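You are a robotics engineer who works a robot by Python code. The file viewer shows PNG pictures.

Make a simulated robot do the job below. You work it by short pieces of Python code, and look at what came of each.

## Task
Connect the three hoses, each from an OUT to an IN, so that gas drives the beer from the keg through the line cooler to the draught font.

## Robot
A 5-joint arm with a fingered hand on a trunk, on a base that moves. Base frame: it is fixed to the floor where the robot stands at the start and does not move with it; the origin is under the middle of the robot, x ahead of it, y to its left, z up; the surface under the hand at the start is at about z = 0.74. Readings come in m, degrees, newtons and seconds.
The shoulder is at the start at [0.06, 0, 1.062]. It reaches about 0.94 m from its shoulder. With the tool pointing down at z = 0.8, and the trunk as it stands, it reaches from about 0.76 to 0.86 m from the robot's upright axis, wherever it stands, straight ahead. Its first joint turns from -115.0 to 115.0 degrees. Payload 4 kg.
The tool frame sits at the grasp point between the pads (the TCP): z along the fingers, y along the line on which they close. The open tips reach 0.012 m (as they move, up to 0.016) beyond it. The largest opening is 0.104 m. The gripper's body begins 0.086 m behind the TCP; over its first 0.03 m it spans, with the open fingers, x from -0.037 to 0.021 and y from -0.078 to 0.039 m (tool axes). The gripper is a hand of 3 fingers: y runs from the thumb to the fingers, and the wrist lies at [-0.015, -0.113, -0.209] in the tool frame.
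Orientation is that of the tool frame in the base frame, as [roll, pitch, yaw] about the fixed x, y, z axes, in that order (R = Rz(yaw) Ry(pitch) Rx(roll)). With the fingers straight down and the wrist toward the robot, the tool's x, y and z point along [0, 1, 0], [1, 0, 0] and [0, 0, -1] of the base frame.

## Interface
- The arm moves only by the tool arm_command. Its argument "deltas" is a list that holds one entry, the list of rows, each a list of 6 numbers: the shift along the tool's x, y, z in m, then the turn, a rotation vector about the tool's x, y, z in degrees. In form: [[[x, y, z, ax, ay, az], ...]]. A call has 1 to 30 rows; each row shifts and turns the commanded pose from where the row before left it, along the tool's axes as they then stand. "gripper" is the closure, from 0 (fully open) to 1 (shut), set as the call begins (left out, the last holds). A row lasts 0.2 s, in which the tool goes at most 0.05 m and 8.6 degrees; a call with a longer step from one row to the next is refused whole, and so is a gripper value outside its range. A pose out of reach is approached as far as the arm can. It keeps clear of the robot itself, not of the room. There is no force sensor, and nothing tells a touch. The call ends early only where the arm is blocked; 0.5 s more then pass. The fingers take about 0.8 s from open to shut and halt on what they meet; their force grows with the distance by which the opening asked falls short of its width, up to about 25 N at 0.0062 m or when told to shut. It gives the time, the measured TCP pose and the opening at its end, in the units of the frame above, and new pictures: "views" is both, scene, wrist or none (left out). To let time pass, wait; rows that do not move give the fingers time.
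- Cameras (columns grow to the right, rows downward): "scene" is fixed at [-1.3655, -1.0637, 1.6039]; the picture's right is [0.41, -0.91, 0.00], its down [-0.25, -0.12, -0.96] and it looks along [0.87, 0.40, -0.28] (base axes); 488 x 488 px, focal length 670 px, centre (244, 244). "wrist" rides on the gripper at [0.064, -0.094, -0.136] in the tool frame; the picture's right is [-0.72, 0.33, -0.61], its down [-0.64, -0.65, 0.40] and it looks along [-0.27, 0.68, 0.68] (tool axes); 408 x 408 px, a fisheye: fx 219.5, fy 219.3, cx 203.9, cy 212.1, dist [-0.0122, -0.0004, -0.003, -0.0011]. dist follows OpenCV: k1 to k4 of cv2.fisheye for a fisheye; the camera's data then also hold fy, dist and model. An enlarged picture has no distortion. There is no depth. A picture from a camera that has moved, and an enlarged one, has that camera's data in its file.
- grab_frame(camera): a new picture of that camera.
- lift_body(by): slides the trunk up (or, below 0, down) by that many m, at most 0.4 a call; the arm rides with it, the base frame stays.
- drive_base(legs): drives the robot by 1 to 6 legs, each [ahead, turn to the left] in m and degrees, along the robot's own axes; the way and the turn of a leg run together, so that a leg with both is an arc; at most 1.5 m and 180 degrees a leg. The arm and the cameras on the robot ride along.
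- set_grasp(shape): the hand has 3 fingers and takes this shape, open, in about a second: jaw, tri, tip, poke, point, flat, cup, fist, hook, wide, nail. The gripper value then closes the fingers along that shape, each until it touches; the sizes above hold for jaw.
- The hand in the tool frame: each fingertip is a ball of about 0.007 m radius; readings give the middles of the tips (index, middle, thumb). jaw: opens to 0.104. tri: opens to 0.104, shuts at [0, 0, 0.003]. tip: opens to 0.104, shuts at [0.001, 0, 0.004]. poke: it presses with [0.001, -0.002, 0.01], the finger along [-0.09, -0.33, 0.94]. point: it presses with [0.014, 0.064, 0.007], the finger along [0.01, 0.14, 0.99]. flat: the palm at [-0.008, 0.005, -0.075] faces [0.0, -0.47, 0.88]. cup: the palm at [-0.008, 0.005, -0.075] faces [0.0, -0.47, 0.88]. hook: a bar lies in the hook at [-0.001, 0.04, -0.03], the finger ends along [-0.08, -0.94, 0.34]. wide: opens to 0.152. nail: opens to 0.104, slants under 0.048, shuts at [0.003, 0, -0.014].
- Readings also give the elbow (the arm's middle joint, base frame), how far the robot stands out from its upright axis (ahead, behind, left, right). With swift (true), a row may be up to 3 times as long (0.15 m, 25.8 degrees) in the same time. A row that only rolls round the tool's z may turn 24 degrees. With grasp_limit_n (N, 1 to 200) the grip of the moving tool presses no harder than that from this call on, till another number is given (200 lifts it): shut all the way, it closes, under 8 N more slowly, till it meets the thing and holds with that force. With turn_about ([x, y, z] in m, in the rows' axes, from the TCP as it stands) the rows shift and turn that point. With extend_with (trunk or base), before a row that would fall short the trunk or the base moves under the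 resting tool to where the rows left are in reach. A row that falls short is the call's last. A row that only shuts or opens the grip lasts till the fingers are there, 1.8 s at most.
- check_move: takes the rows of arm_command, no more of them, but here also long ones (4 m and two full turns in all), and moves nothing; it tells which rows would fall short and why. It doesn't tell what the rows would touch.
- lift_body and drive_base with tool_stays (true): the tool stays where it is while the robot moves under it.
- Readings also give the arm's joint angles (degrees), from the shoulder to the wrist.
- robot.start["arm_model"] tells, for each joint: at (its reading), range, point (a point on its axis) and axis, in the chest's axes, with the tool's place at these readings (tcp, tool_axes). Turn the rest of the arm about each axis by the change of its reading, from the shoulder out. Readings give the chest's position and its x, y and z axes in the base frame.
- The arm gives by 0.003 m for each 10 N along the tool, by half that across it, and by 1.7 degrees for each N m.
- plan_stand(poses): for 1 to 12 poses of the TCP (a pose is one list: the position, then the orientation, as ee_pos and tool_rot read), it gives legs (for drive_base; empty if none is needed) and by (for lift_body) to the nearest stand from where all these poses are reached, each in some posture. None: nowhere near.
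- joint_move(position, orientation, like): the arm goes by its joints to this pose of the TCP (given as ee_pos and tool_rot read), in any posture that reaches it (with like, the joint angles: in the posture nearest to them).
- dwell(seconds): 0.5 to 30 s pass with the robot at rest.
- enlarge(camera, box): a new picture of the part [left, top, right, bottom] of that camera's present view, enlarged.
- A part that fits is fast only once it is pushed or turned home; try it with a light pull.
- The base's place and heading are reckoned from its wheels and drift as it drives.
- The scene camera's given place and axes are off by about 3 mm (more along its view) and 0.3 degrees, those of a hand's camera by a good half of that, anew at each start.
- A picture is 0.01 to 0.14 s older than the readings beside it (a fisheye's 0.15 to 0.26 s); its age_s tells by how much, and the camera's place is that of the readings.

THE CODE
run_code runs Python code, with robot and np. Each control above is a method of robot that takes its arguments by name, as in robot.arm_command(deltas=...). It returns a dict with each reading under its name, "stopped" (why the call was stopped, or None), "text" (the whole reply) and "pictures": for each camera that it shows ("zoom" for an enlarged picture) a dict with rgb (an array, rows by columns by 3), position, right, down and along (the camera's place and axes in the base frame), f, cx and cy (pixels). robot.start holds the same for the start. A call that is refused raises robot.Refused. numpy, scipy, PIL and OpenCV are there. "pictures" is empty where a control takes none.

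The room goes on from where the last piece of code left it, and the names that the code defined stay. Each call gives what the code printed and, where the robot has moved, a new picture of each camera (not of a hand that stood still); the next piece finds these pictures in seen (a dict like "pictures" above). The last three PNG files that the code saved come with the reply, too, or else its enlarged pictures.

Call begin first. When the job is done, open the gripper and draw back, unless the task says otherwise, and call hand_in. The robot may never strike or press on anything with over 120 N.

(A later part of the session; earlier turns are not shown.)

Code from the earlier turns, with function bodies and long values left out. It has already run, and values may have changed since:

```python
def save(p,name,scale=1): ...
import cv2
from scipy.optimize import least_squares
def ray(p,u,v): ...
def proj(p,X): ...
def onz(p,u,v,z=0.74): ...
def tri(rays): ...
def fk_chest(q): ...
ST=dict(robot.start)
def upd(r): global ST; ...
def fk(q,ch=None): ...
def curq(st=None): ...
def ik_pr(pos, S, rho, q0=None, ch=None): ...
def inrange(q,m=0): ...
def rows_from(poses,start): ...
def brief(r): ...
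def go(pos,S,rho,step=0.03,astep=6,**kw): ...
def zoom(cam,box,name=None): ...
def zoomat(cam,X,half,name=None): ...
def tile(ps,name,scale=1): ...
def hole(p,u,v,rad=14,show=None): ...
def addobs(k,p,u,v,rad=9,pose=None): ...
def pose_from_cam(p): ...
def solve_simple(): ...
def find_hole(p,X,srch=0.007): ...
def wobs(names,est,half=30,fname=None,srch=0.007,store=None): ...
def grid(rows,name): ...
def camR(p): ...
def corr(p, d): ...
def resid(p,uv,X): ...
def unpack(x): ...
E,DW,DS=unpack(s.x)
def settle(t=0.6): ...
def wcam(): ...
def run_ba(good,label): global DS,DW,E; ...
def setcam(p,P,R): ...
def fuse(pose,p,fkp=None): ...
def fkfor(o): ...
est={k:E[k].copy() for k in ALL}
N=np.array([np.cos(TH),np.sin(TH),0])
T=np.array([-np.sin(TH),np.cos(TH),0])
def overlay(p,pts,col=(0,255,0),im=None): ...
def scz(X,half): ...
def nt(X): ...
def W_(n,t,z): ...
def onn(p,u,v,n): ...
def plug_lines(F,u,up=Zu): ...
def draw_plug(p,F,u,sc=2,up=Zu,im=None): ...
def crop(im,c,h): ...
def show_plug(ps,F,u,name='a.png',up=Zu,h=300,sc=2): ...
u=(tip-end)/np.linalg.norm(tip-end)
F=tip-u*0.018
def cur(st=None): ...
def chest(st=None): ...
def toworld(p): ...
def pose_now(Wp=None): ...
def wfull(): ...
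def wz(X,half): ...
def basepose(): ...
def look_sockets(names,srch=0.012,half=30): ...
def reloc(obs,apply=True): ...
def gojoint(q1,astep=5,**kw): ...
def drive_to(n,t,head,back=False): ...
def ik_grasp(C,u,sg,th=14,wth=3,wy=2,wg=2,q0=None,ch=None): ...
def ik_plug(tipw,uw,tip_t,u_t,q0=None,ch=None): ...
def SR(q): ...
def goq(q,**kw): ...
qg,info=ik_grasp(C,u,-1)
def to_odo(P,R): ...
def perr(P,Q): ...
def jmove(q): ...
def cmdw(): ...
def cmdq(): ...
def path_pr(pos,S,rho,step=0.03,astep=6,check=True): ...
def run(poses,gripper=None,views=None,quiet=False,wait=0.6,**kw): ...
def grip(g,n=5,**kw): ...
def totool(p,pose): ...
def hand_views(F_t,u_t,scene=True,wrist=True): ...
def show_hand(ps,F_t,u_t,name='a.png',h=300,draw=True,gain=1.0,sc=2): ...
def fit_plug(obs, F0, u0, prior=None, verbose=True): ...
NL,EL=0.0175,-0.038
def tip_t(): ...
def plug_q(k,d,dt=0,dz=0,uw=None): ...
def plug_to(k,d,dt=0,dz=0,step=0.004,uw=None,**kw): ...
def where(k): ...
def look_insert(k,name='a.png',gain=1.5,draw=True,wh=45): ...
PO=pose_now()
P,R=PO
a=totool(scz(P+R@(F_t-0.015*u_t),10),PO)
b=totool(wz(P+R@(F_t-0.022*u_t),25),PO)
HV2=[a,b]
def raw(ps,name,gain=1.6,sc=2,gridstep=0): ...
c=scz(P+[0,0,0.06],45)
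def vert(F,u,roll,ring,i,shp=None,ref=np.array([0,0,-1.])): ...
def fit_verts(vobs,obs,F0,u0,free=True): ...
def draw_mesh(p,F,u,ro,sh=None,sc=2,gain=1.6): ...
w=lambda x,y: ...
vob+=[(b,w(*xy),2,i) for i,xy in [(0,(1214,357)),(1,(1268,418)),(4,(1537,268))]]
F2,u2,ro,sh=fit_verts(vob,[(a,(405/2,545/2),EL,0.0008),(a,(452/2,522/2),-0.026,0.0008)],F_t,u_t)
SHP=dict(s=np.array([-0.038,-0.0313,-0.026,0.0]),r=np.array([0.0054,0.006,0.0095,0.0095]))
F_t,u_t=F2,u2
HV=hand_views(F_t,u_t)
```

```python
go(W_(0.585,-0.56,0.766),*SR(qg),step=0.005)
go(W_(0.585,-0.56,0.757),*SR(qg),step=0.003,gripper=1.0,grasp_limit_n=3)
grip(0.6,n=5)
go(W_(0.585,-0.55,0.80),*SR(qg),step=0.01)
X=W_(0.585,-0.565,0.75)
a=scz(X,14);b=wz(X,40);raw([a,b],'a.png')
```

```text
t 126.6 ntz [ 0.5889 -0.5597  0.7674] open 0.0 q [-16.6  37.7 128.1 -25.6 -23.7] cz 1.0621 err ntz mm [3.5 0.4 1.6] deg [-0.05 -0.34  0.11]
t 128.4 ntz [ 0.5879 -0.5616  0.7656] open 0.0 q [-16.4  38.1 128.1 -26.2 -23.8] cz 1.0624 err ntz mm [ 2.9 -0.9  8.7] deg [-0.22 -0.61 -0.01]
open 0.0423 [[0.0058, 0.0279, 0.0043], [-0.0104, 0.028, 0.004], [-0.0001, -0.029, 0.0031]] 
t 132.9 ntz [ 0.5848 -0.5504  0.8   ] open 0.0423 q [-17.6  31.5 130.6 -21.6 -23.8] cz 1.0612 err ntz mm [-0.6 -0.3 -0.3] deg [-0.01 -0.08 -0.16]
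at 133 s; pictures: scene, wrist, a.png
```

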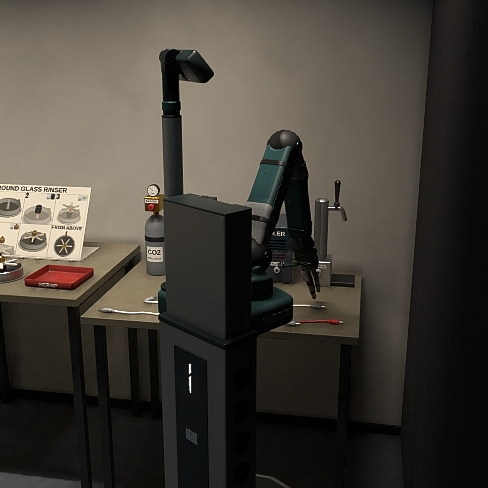

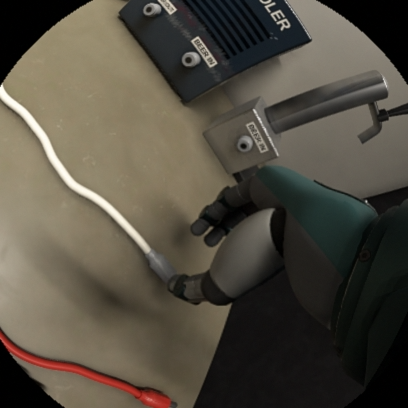

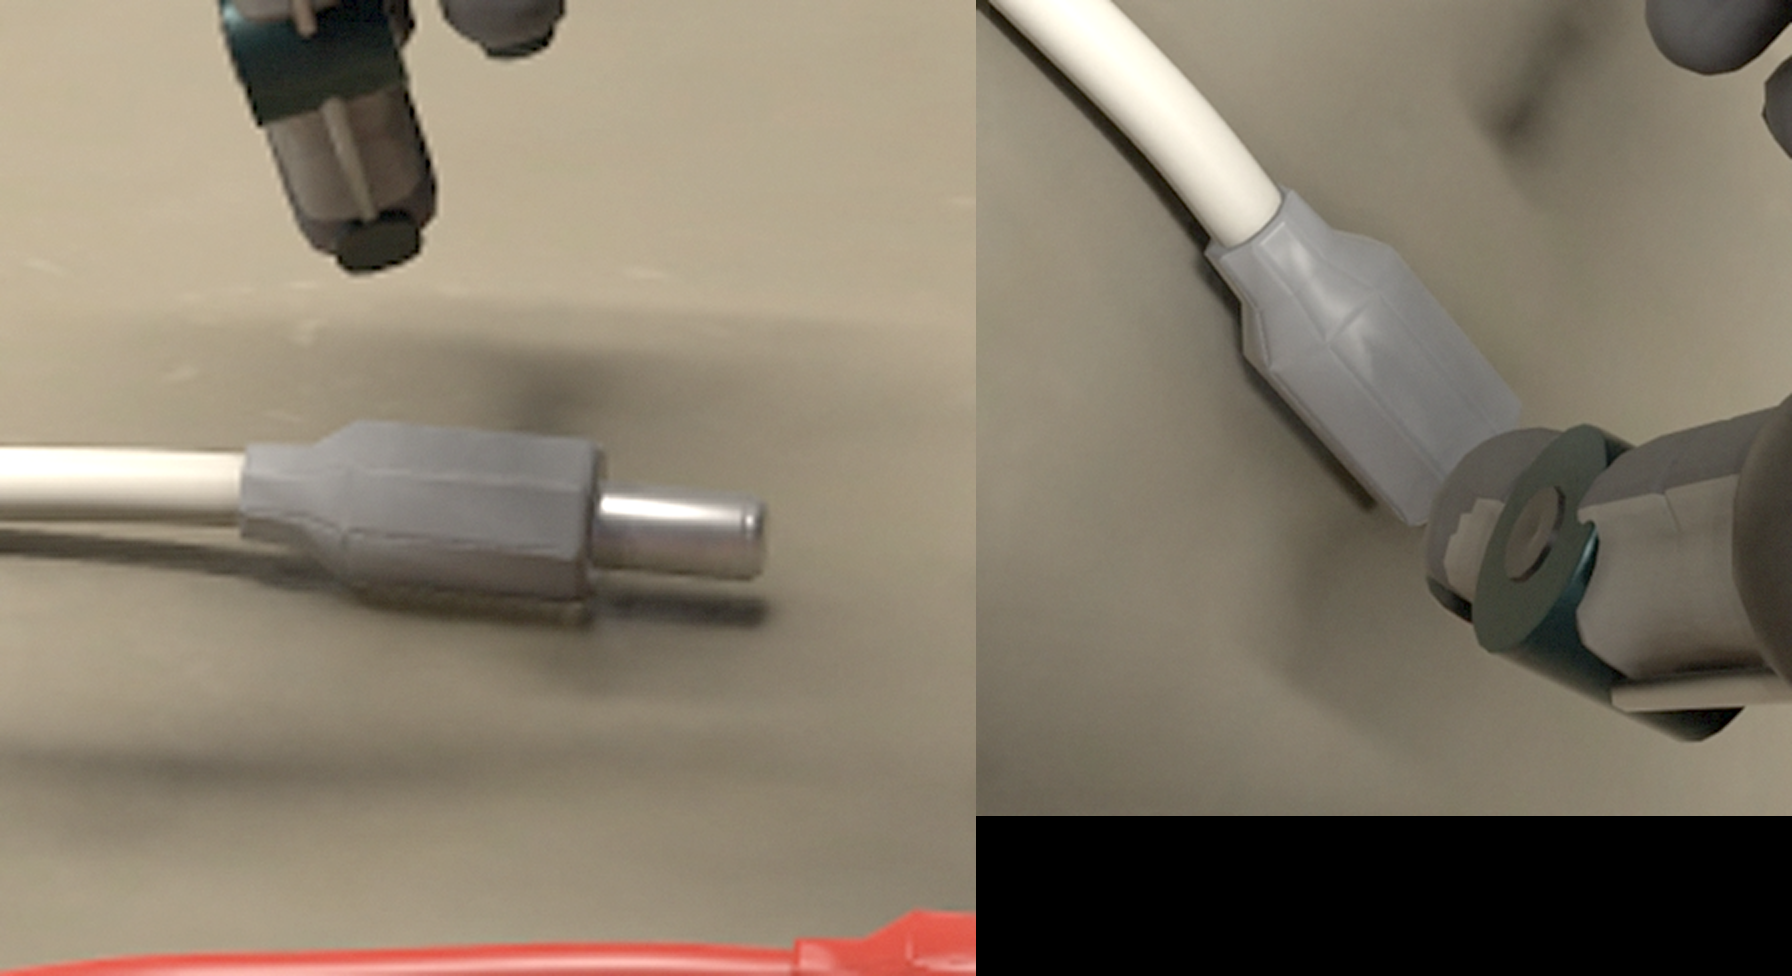

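```python
ob=[(a,(758/2,537/2),NL,.0005),(a,(247/2,490/2),EL,.0005),(b,w(1247,220),EL,.0004),(b,w(1466,468),None,.0004)]
F,u=fit_plug(ob,F,u,prior=lambda F,u:[u[2]/0.02])
print(nt(F),np.degrees(np.arctan2(u@T,u@N)))
GC=np.array([-0.0025,-0.004,0.0036])
def plan_grasp(F,u,sg,th,**kw):
    u=u*[1,1,0];u/=np.linalg.norm(u)
    C=F-u*0.0130;C[2]=0.7485
    for _ in range(3):
        q,info=ik_grasp(C,u,sg,th,**kw);P,R=fk(q)
        low=min((P+R@np.array(f))[2] for f in ([0.0053,0.012,0.004],[-0.011,0.012,0.004],[0,-0.019,0.003]))-0.007
        C[2]+=ZT-low
    q,info=ik_grasp(C,u,sg,th,**kw);P,R=fk(q)
    print(q,{k:float(v) for k,v in info.items()},'TCP',nt(P),'ball z',[round(float((P+R@np.array(f))[2]),4) for f in ([0.0053,0.012,0.004],[-0.011,0.012,0.004],[0,-0.019,0.003])])
    return q
ZT=0.7398
qg=plan_grasp(F,u,-1,6,wth=1,wy=4,wg=2)
Pg,Rg=fk(qg)
qh,_=ik_pr(Pg+[0,0,0.03],*SR(qg));jmove(qh)
go(Pg+[0,0,0.004],*SR(qg),step=0.005)
a=scz(F-0.011*u,14);b=wz(F-0.011*u,40);raw([a,b],'a.png')
```

```text
F [ 0.7005 -0.4231  0.7494] u [ 0.1799 -0.9837  0.0032] res mm [0.1 0.5 0.3 0. ] sd [0.6 0.3 0.5 1.2 0.7]
[ 0.5813 -0.5759  0.7494] -93.23634044135643
[-15.5463  39.925  126.0359 -22.7211 -11.355 ] {'yawmis': 7.5, 'gamma': -0.8, 'theta': 6.7, 'ok': 1.0, 'e': 0.0} TCP [ 0.5866 -0.5609  0.7516] ball z [0.7468, 0.7487, 0.7488]
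t 133.7 pos [0.6861, -0.4232, 0.7818] rot [-179.2, 6.9, 92.0] open 0.0423 q [-15.5  35.  127.2 -18.9 -11.4] chest [0.1544, -0.3484, 1.0612] base [0.1558, -0.3484, -22.9] 
  err [-0.6264 -0.6854 -0.4981] [-0.1138  0.0745 -0.0032]
t 136.5 ntz [ 0.5865 -0.5618  0.7556] open 0.0423 q [-15.4  39.4 126.2 -22.4 -11.5] cz 1.0612 err ntz mm [-0.2 -0.7 -0.5] deg [-0.11  0.04 -0.01]
at 137 s; pictures: scene, wrist, a.png
```

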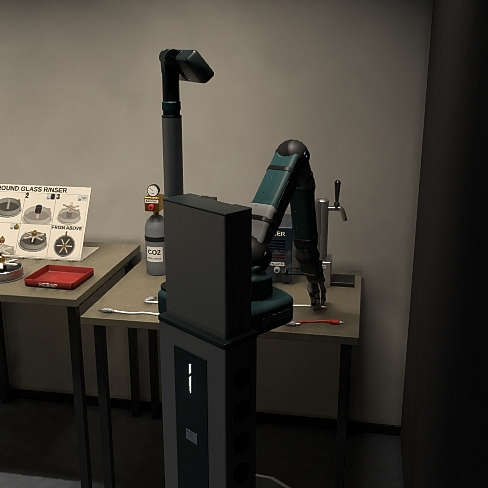

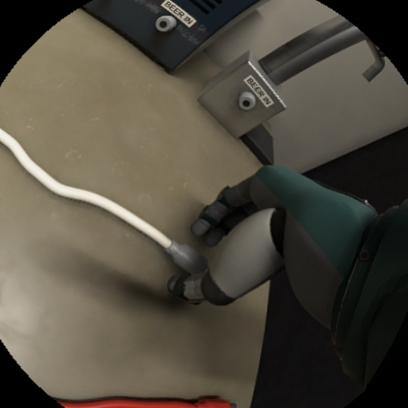

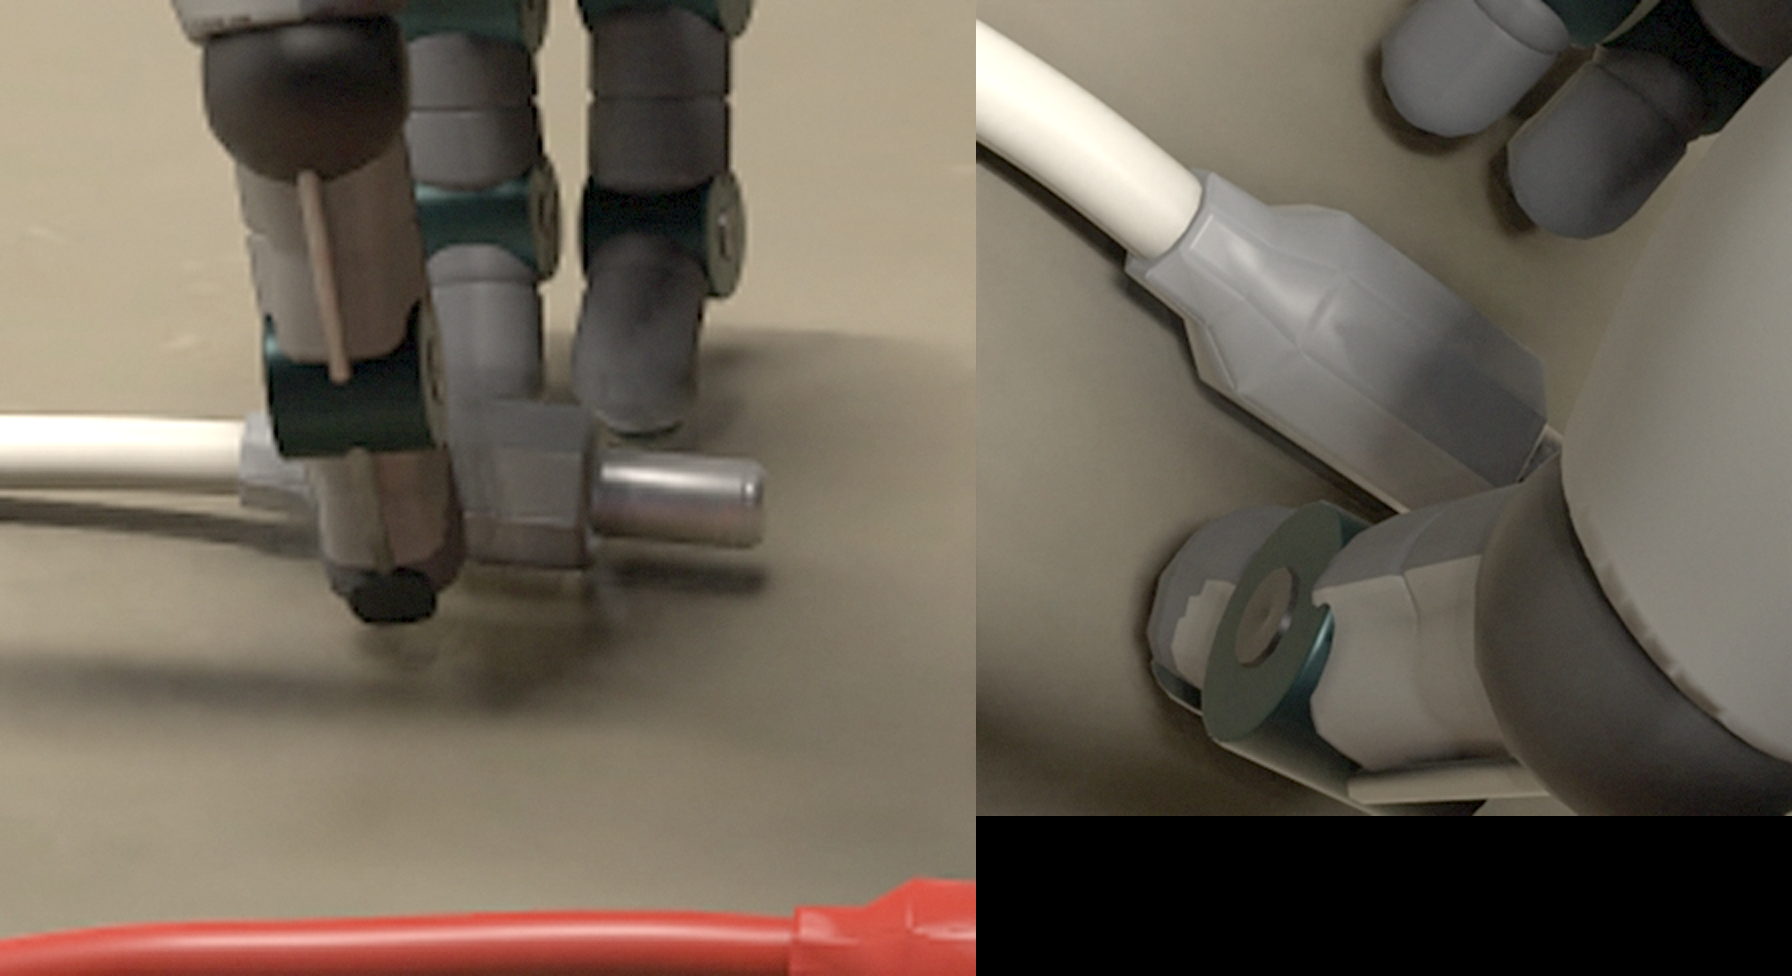

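```python
go(Pg+T*0.001,*SR(qg),step=0.002)
grip(1.0,n=6,grasp_limit_n=6)
print(perr(*cmdw()))
grip(1.0,n=4,grasp_limit_n=200)
P,R=pose_now();F_t=np.array([-0.0155,-0.005,0.004]);u_t=np.array([-0.993,0,0.117])
HV0=hand_views(F_t,u_t)
go(Pg+[0,0,0.05],*SR(qg),step=0.008)
HV=hand_views(F_t,u_t)
raw(HV0,'a.png');raw(HV,'b.png');print(ST['fingertips'])
```

```text
t 138.2 ntz [ 0.5876 -0.5607  0.7528] open 0.0427 q [-15.5  39.9 126.1 -23.  -11.4] cz 1.0612 err ntz mm [ 0.5 -1.2  1. ] deg [-0.11 -0.31 -0.19]
open 0.0155 [[0.0057, 0.0103, 0.0042], [-0.0113, 0.0155, 0.0043], [0.0001, -0.018, 0.0032]] 
(array([ 1.5072, -0.4375,  1.9457]), array([-0.0587, -0.3184, -0.1483]))
open 0.0108 [[0.0028, 0.0095, 0.004], [-0.0118, 0.0105, 0.0024], [0.0008, -0.0165, 0.0024]] 
t 145.0 ntz [ 0.5863 -0.5621  0.8005] open 0.0101 q [-15.3  31.6 128.  -16.4 -11.6] cz 1.0612 err ntz mm [-0.5 -1.2 -1.2] deg [-0.15  0.01  0.01]
[[0.005, 0.008, 0.0038], [-0.0106, 0.0112, 0.0038], [-0.0001, -0.0129, 0.0023]]
at 145 s; pictures: scene, wrist, a.png, b.png
```

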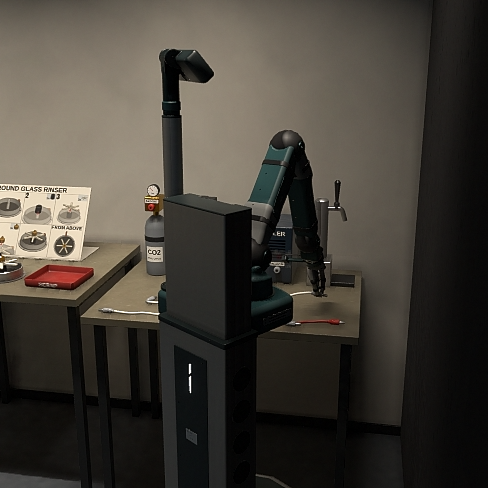

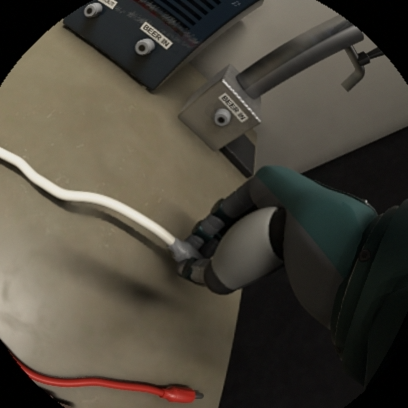

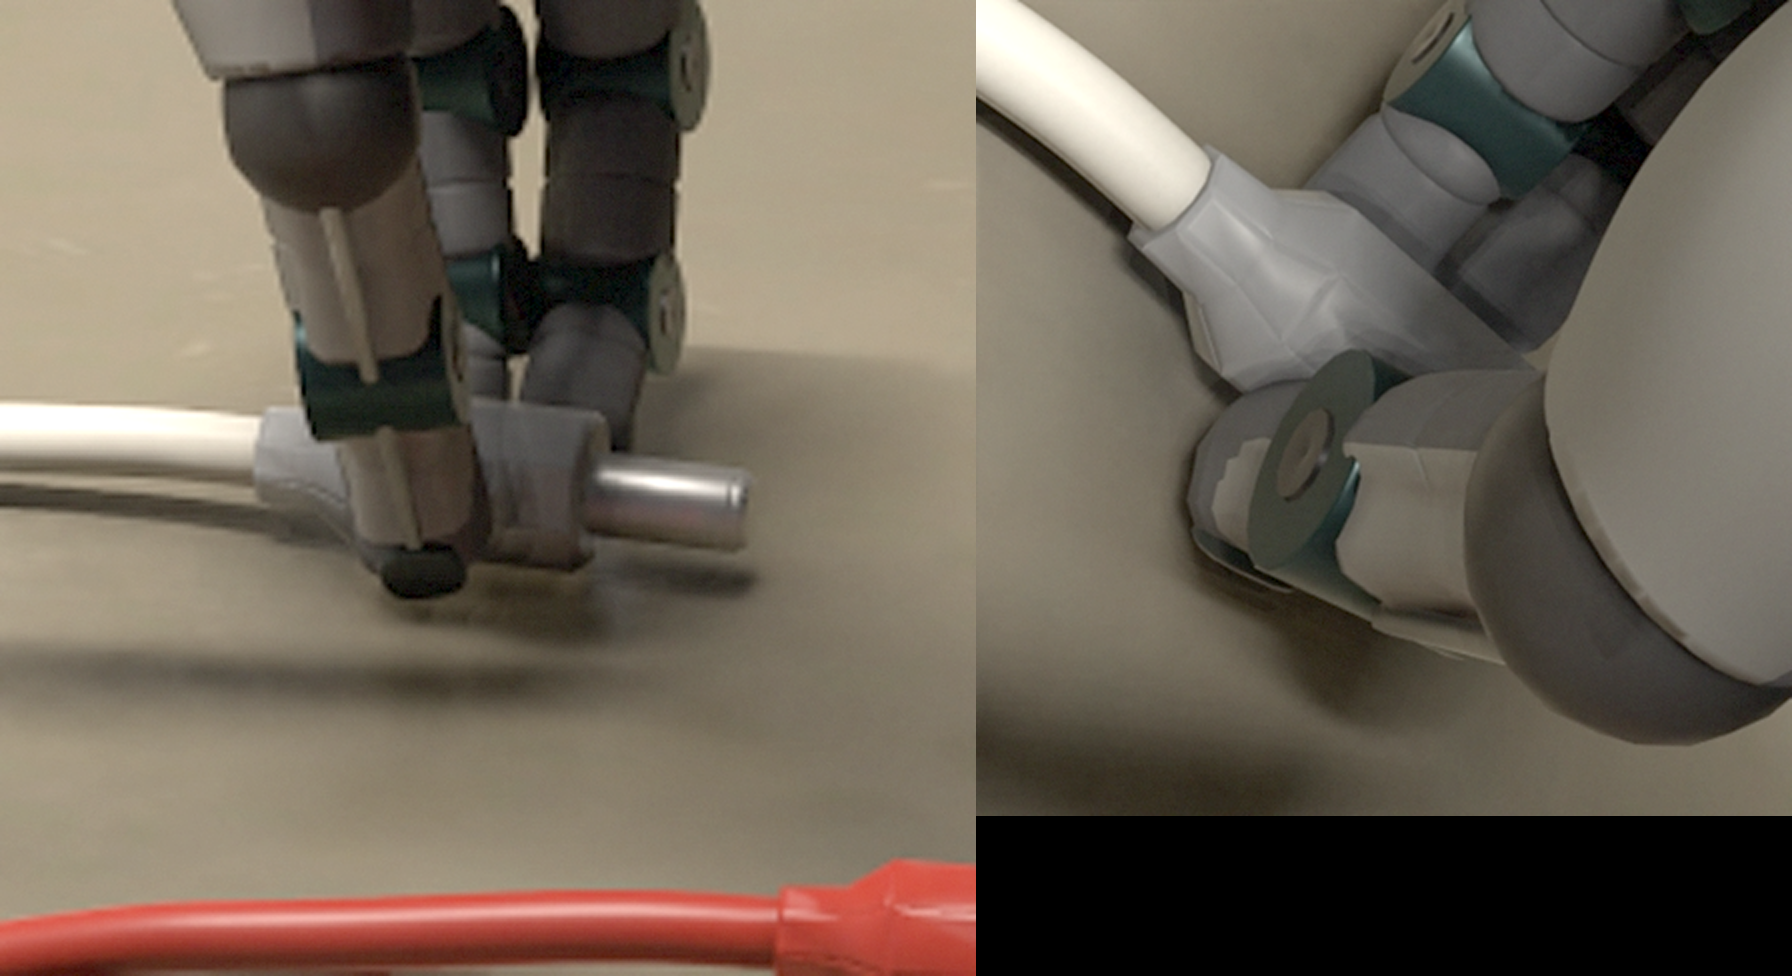

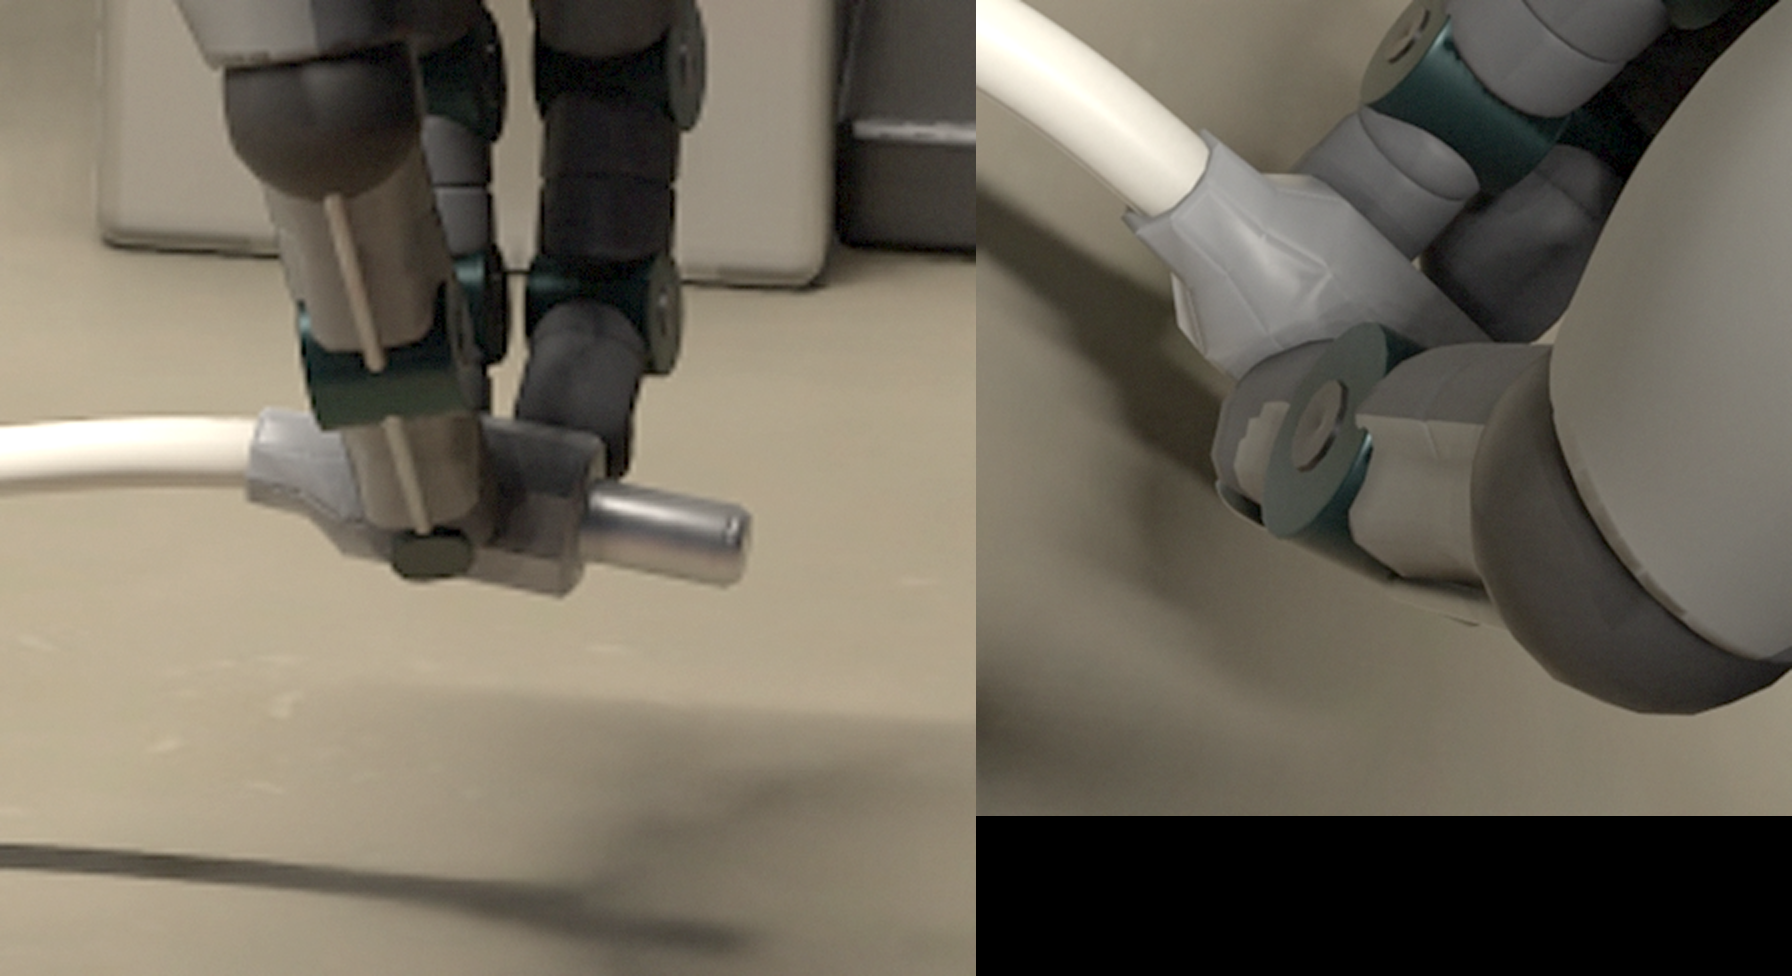

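```python
def wfix(box=(150,215,230,295)):
    PO=pose_now();return totool(corr(setcam(zoom('wrist',box),*PO),DW),PO)
seq=[wfix()];sq=[hand_views(F_t,u_t,wrist=False)[0]]
for i in range(2):
    r=settle(2.0);print(r['opening'],r['fingertips']);seq.append(wfix());sq.append(hand_views(F_t,u_t,wrist=False)[0])
raw(seq,'a.png',sc=1);raw(sq,'b.png',sc=1)
```

```text
0.0102 [[0.0042, 0.0104, 0.0042], [-0.0119, 0.0109, 0.0019], [-0.0001, -0.0129, 0.0023]]
0.0101 [[0.0056, 0.0095, 0.0037], [-0.0119, 0.0109, 0.0019], [-0.0001, -0.0129, 0.0023]]
at 152 s; pictures: scene, wrist, a.png, b.png
```

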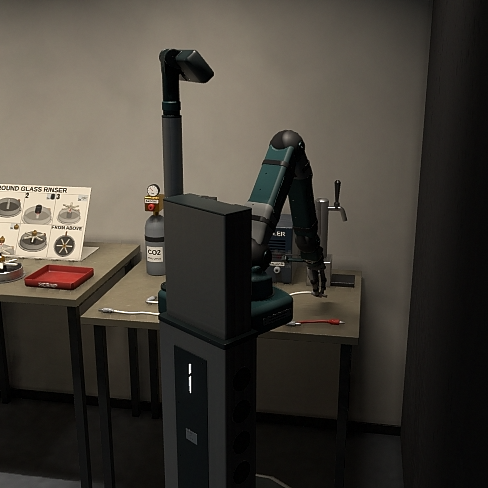

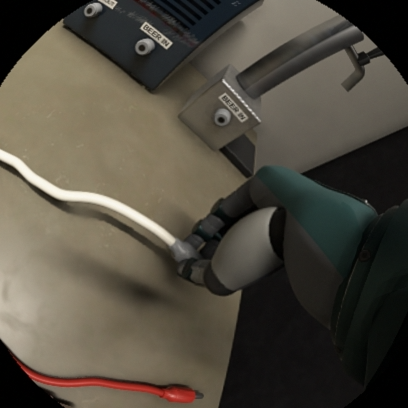

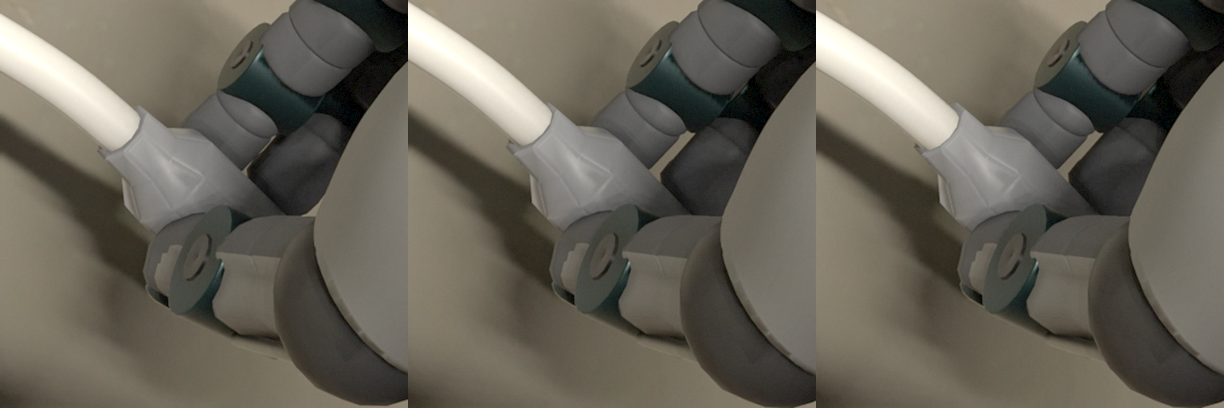

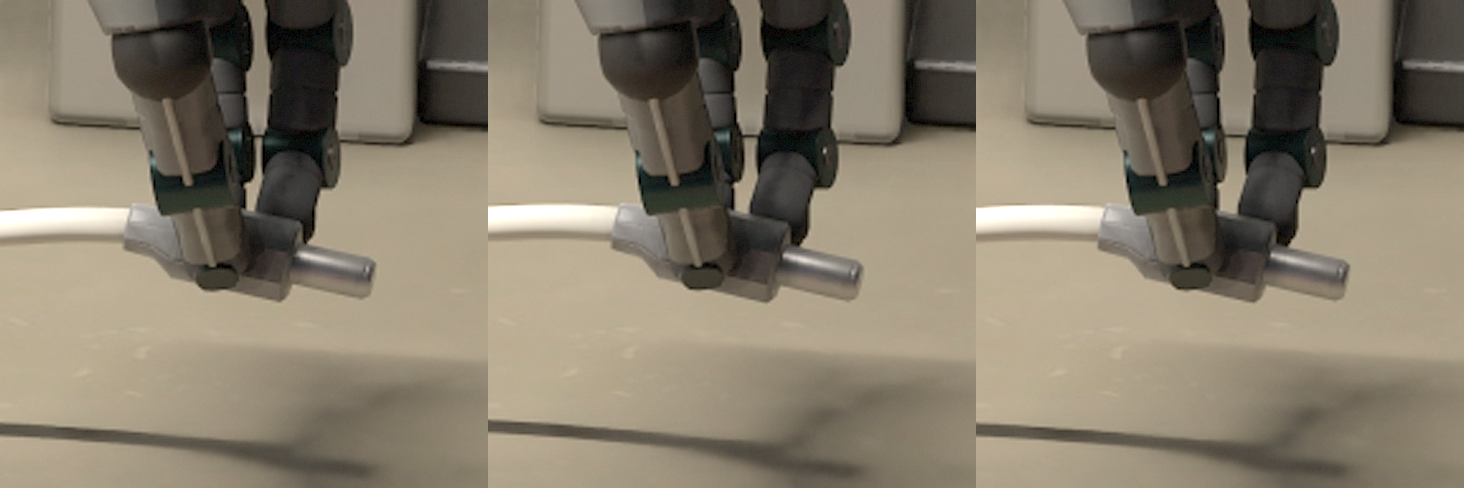

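```python
F_t=np.array([-0.0155,-0.003,0.008]);u_t=np.array([-0.97,-0.03,0.24]);u_t/=np.linalg.norm(u_t)
q=plug_q('font',-0.05,dz=-0.0);print(q)
go(W_(0.68,-0.56,0.80),170,-80,astep=7.5,wait=0.5)
HVa=hand_views(F_t,u_t,wrist=False)+[wfix((160,225,210,275))]
goq(q,astep=7.5,wait=0.5)
PO=pose_now();P,R=PO
HVb=[totool(scz(P+R@(F_t-0.015*u_t),10),PO),wfix((160,225,210,275))]
raw(HVa,'a.png');raw(HVb,'b.png');print(ST['fingertips'])
```

```text
[ -25.7725   47.7991   88.0602   33.9898 -109.5179]
t 155.5 ntz [ 0.6798 -0.5612  0.7999] open 0.0101 q [-22.6  47.4  88.6  34.2 -80.1] cz 1.0612 err ntz mm [-0.3 -1.3 -1.1] deg [-0.03  0.11 -0.16]
t 157.6 ntz [ 0.7081 -0.5398  0.8004] open 0.0088 q [ -25.8   47.8   88.3   33.6 -109.3] cz 1.0612 err ntz mm [-0.4  1.1 -0.6] deg [ 0.04 -0.21 -0.14]
[[0.0074, 0.0094, 0.0043], [-0.0108, 0.01, 0.0032], [0.0002, -0.0126, 0.0019]]
at 158 s; pictures: scene, wrist, a.png, b.png
```

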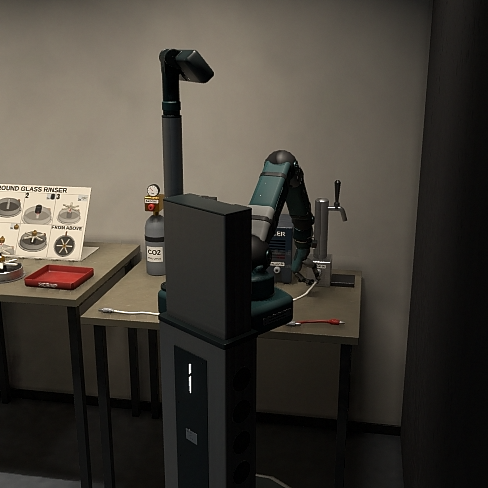

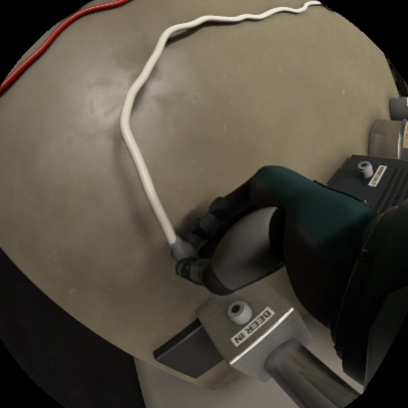

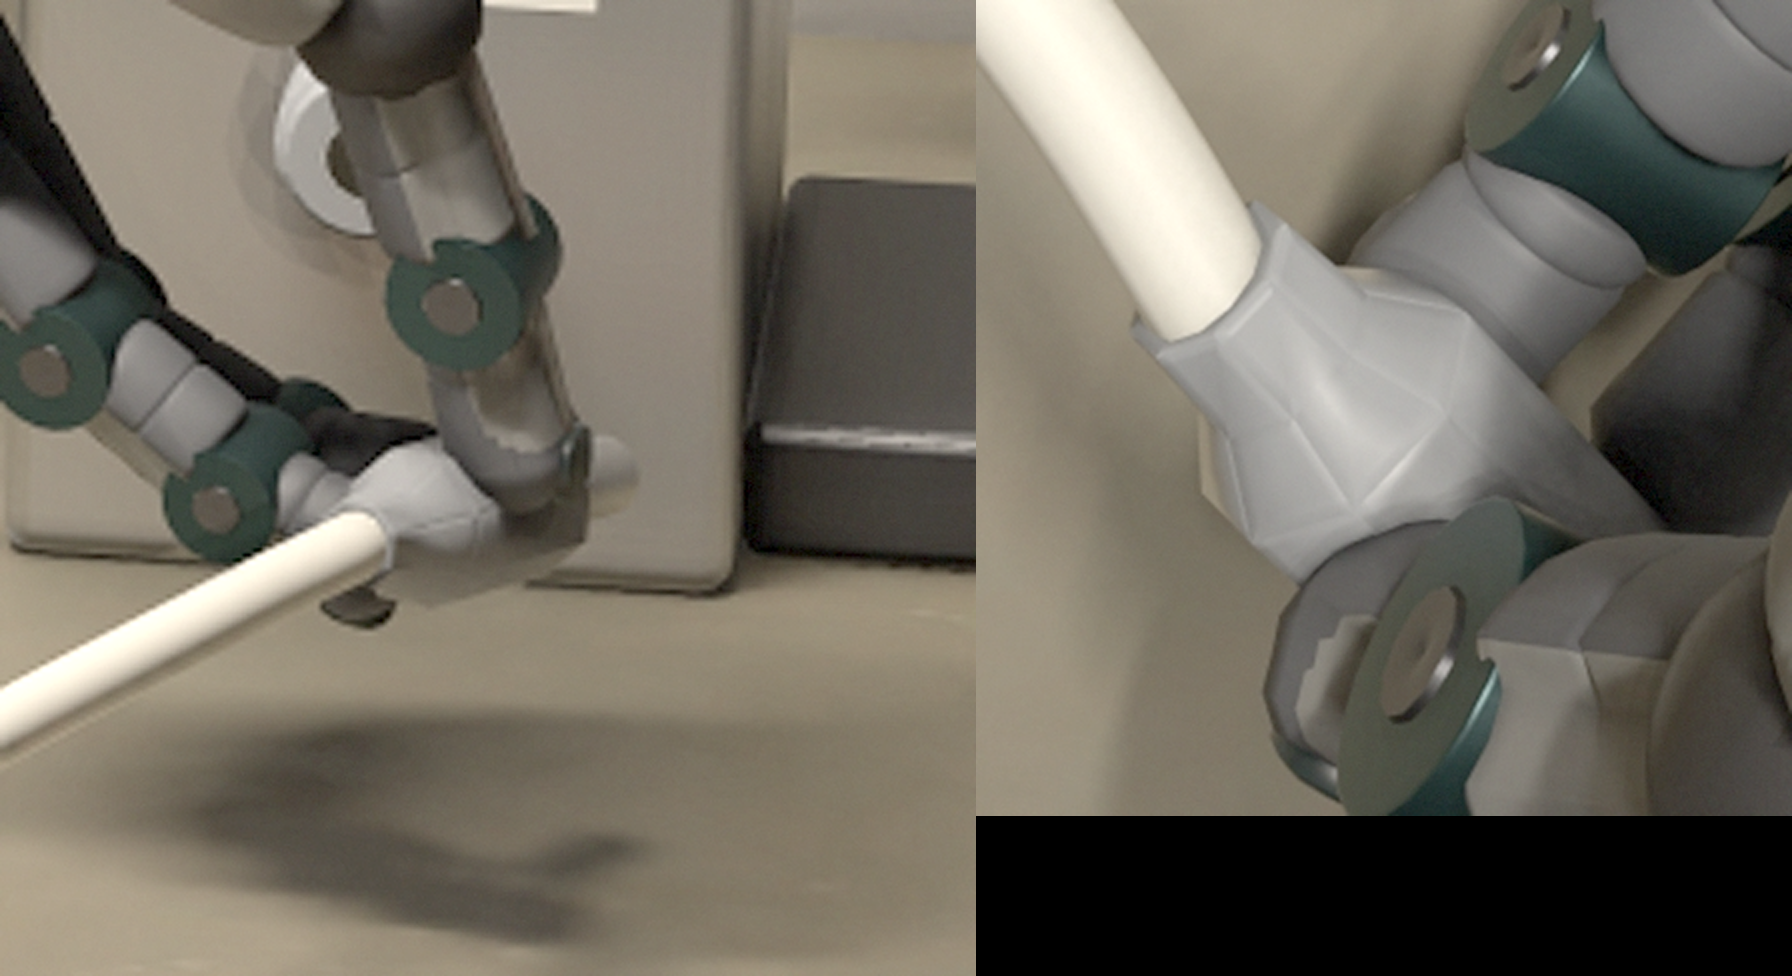

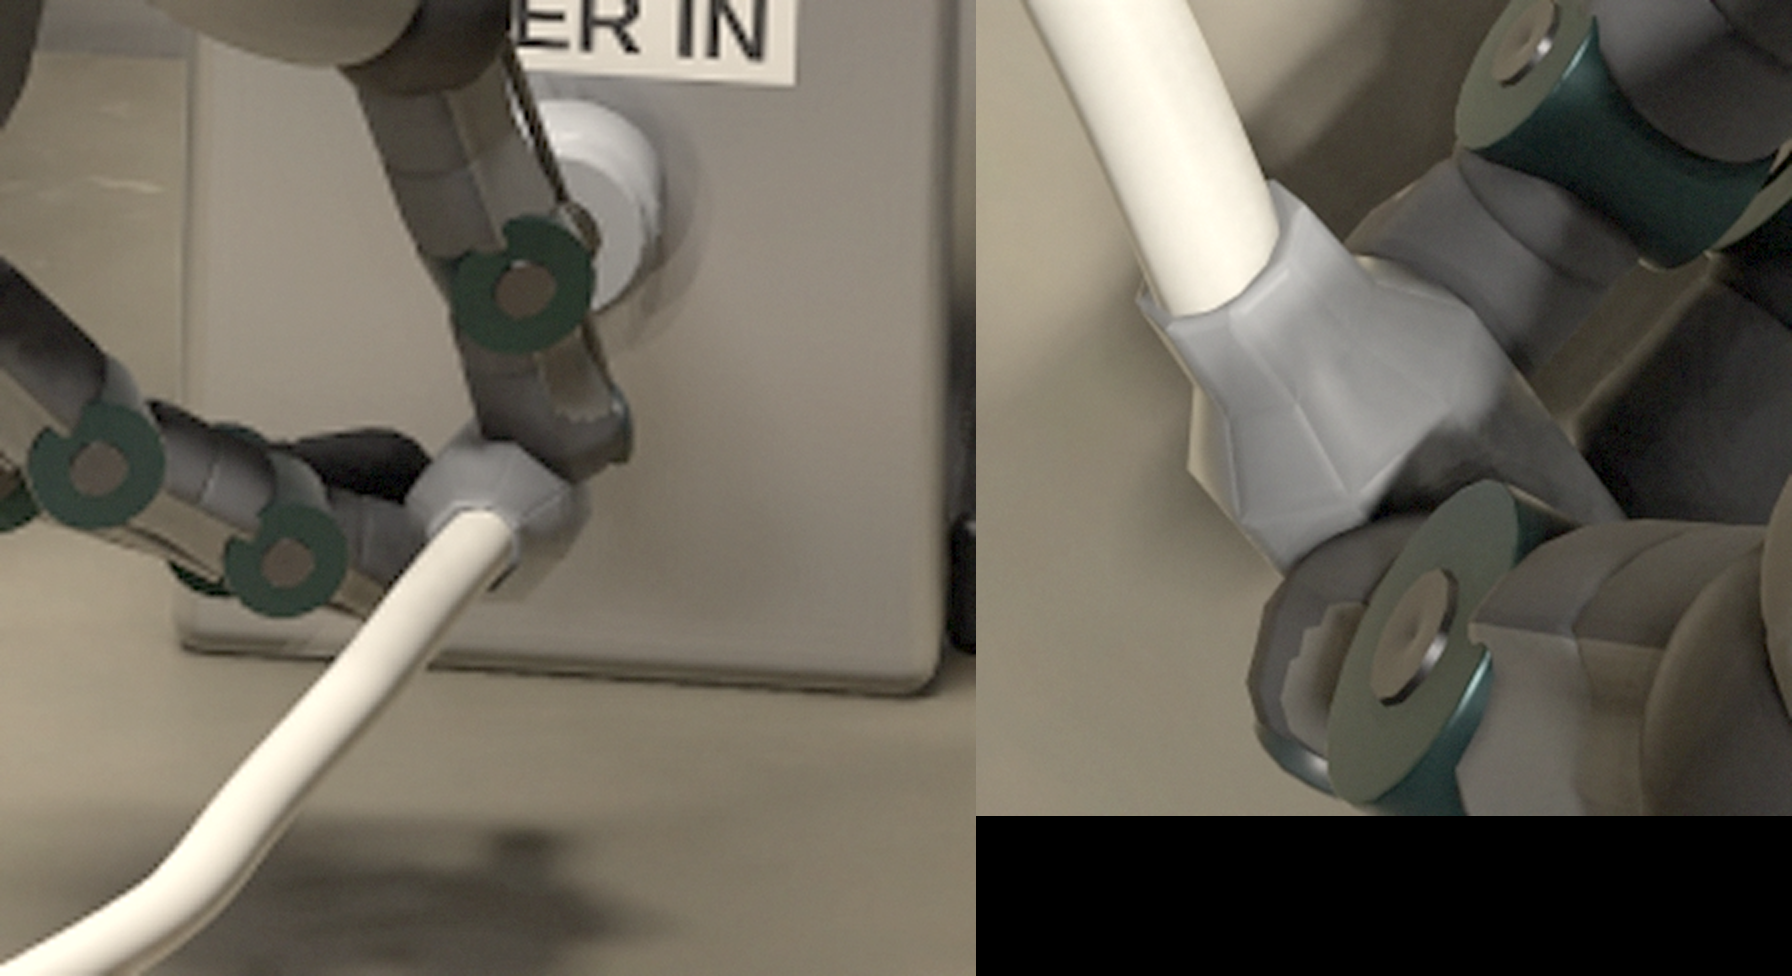

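```python
def vo(p,rings):
    return [(p,w(*xy),ring,i) for ring,l in enumerate(rings) for i,xy in enumerate(l) if xy]
a,b=HVa
Fa,ua,ro,sh=fit_verts(vo(b,[[(1133,325),(1163,358),(1217,342),(1268,290),(1283,225)],[(1198,415),(1230,432),(1297,412),(1352,355),(1366,292)],[(1203,490),(1253,538),(1355,507),(1446,412),(1468,315)]]),[(a,(355/2,548/2),EL,0.0008),(a,(603/2,478/2),NL,0.0006)],F_t,u_t)
tile([draw_mesh(a,Fa,ua,ro,sh),draw_mesh(b,Fa,ua,ro,sh)],'a.png')
SHP=sh
a,b=HVb
Fb,ub,ro,sh=fit_verts(vo(b,[[(1138,298),(1170,328),(1232,318),(1288,268),(1303,205)],[(1190,385),(1227,413),(1297,403),None,(1375,283)],[(1190,467),(1240,522),(1350,497),None,(1478,310)]]),[(a,(472/2,548/2),EL,0.0008),(a,(490/2,523/2),-0.026,0.0008)],Fa,ua,free=False)
tile([draw_mesh(a,Fb,ub,ro,sh),draw_mesh(b,Fb,ub,ro,sh)],'b.png')
print('tips',Fa+NL*ua,Fb+NL*ub)
o,ims=look_sockets(['coolin','font'],srch=0.005);tile(ims,'c.png')
for x in o: print(x['k'],nt(resid(x['p'],x['uv'],est[x['k']]))*1000)
```

```text
cost 12.0 F [-0.0133 -0.0011  0.0104] u [-0.9509  0.1022  0.2922] roll 13.100761522650402 {'s': array([-0.038 , -0.0313, -0.0263,  0.    ]), 'r': array([0.0052, 0.0058, 0.0093, 0.0093])} sd [0.4 0.4 0.5 0.5 0.7]
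cost 8.6 F [-0.0118 -0.0024  0.0125] u [-0.9239  0.0452  0.38  ] roll 12.509335965832747 {'s': array([-0.038 , -0.0313, -0.0263,  0.    ]), 'r': array([0.0052, 0.0059, 0.0093, 0.0093])} sd [0.3 0.5 0.7 0.7 0.8]
tips [-0.0299  0.0007  0.0155] [-0.028  -0.0016  0.0191]
font [0.1237 1.0528 0.0974]
at 158 s; pictures: a.png, b.png, c.png
```

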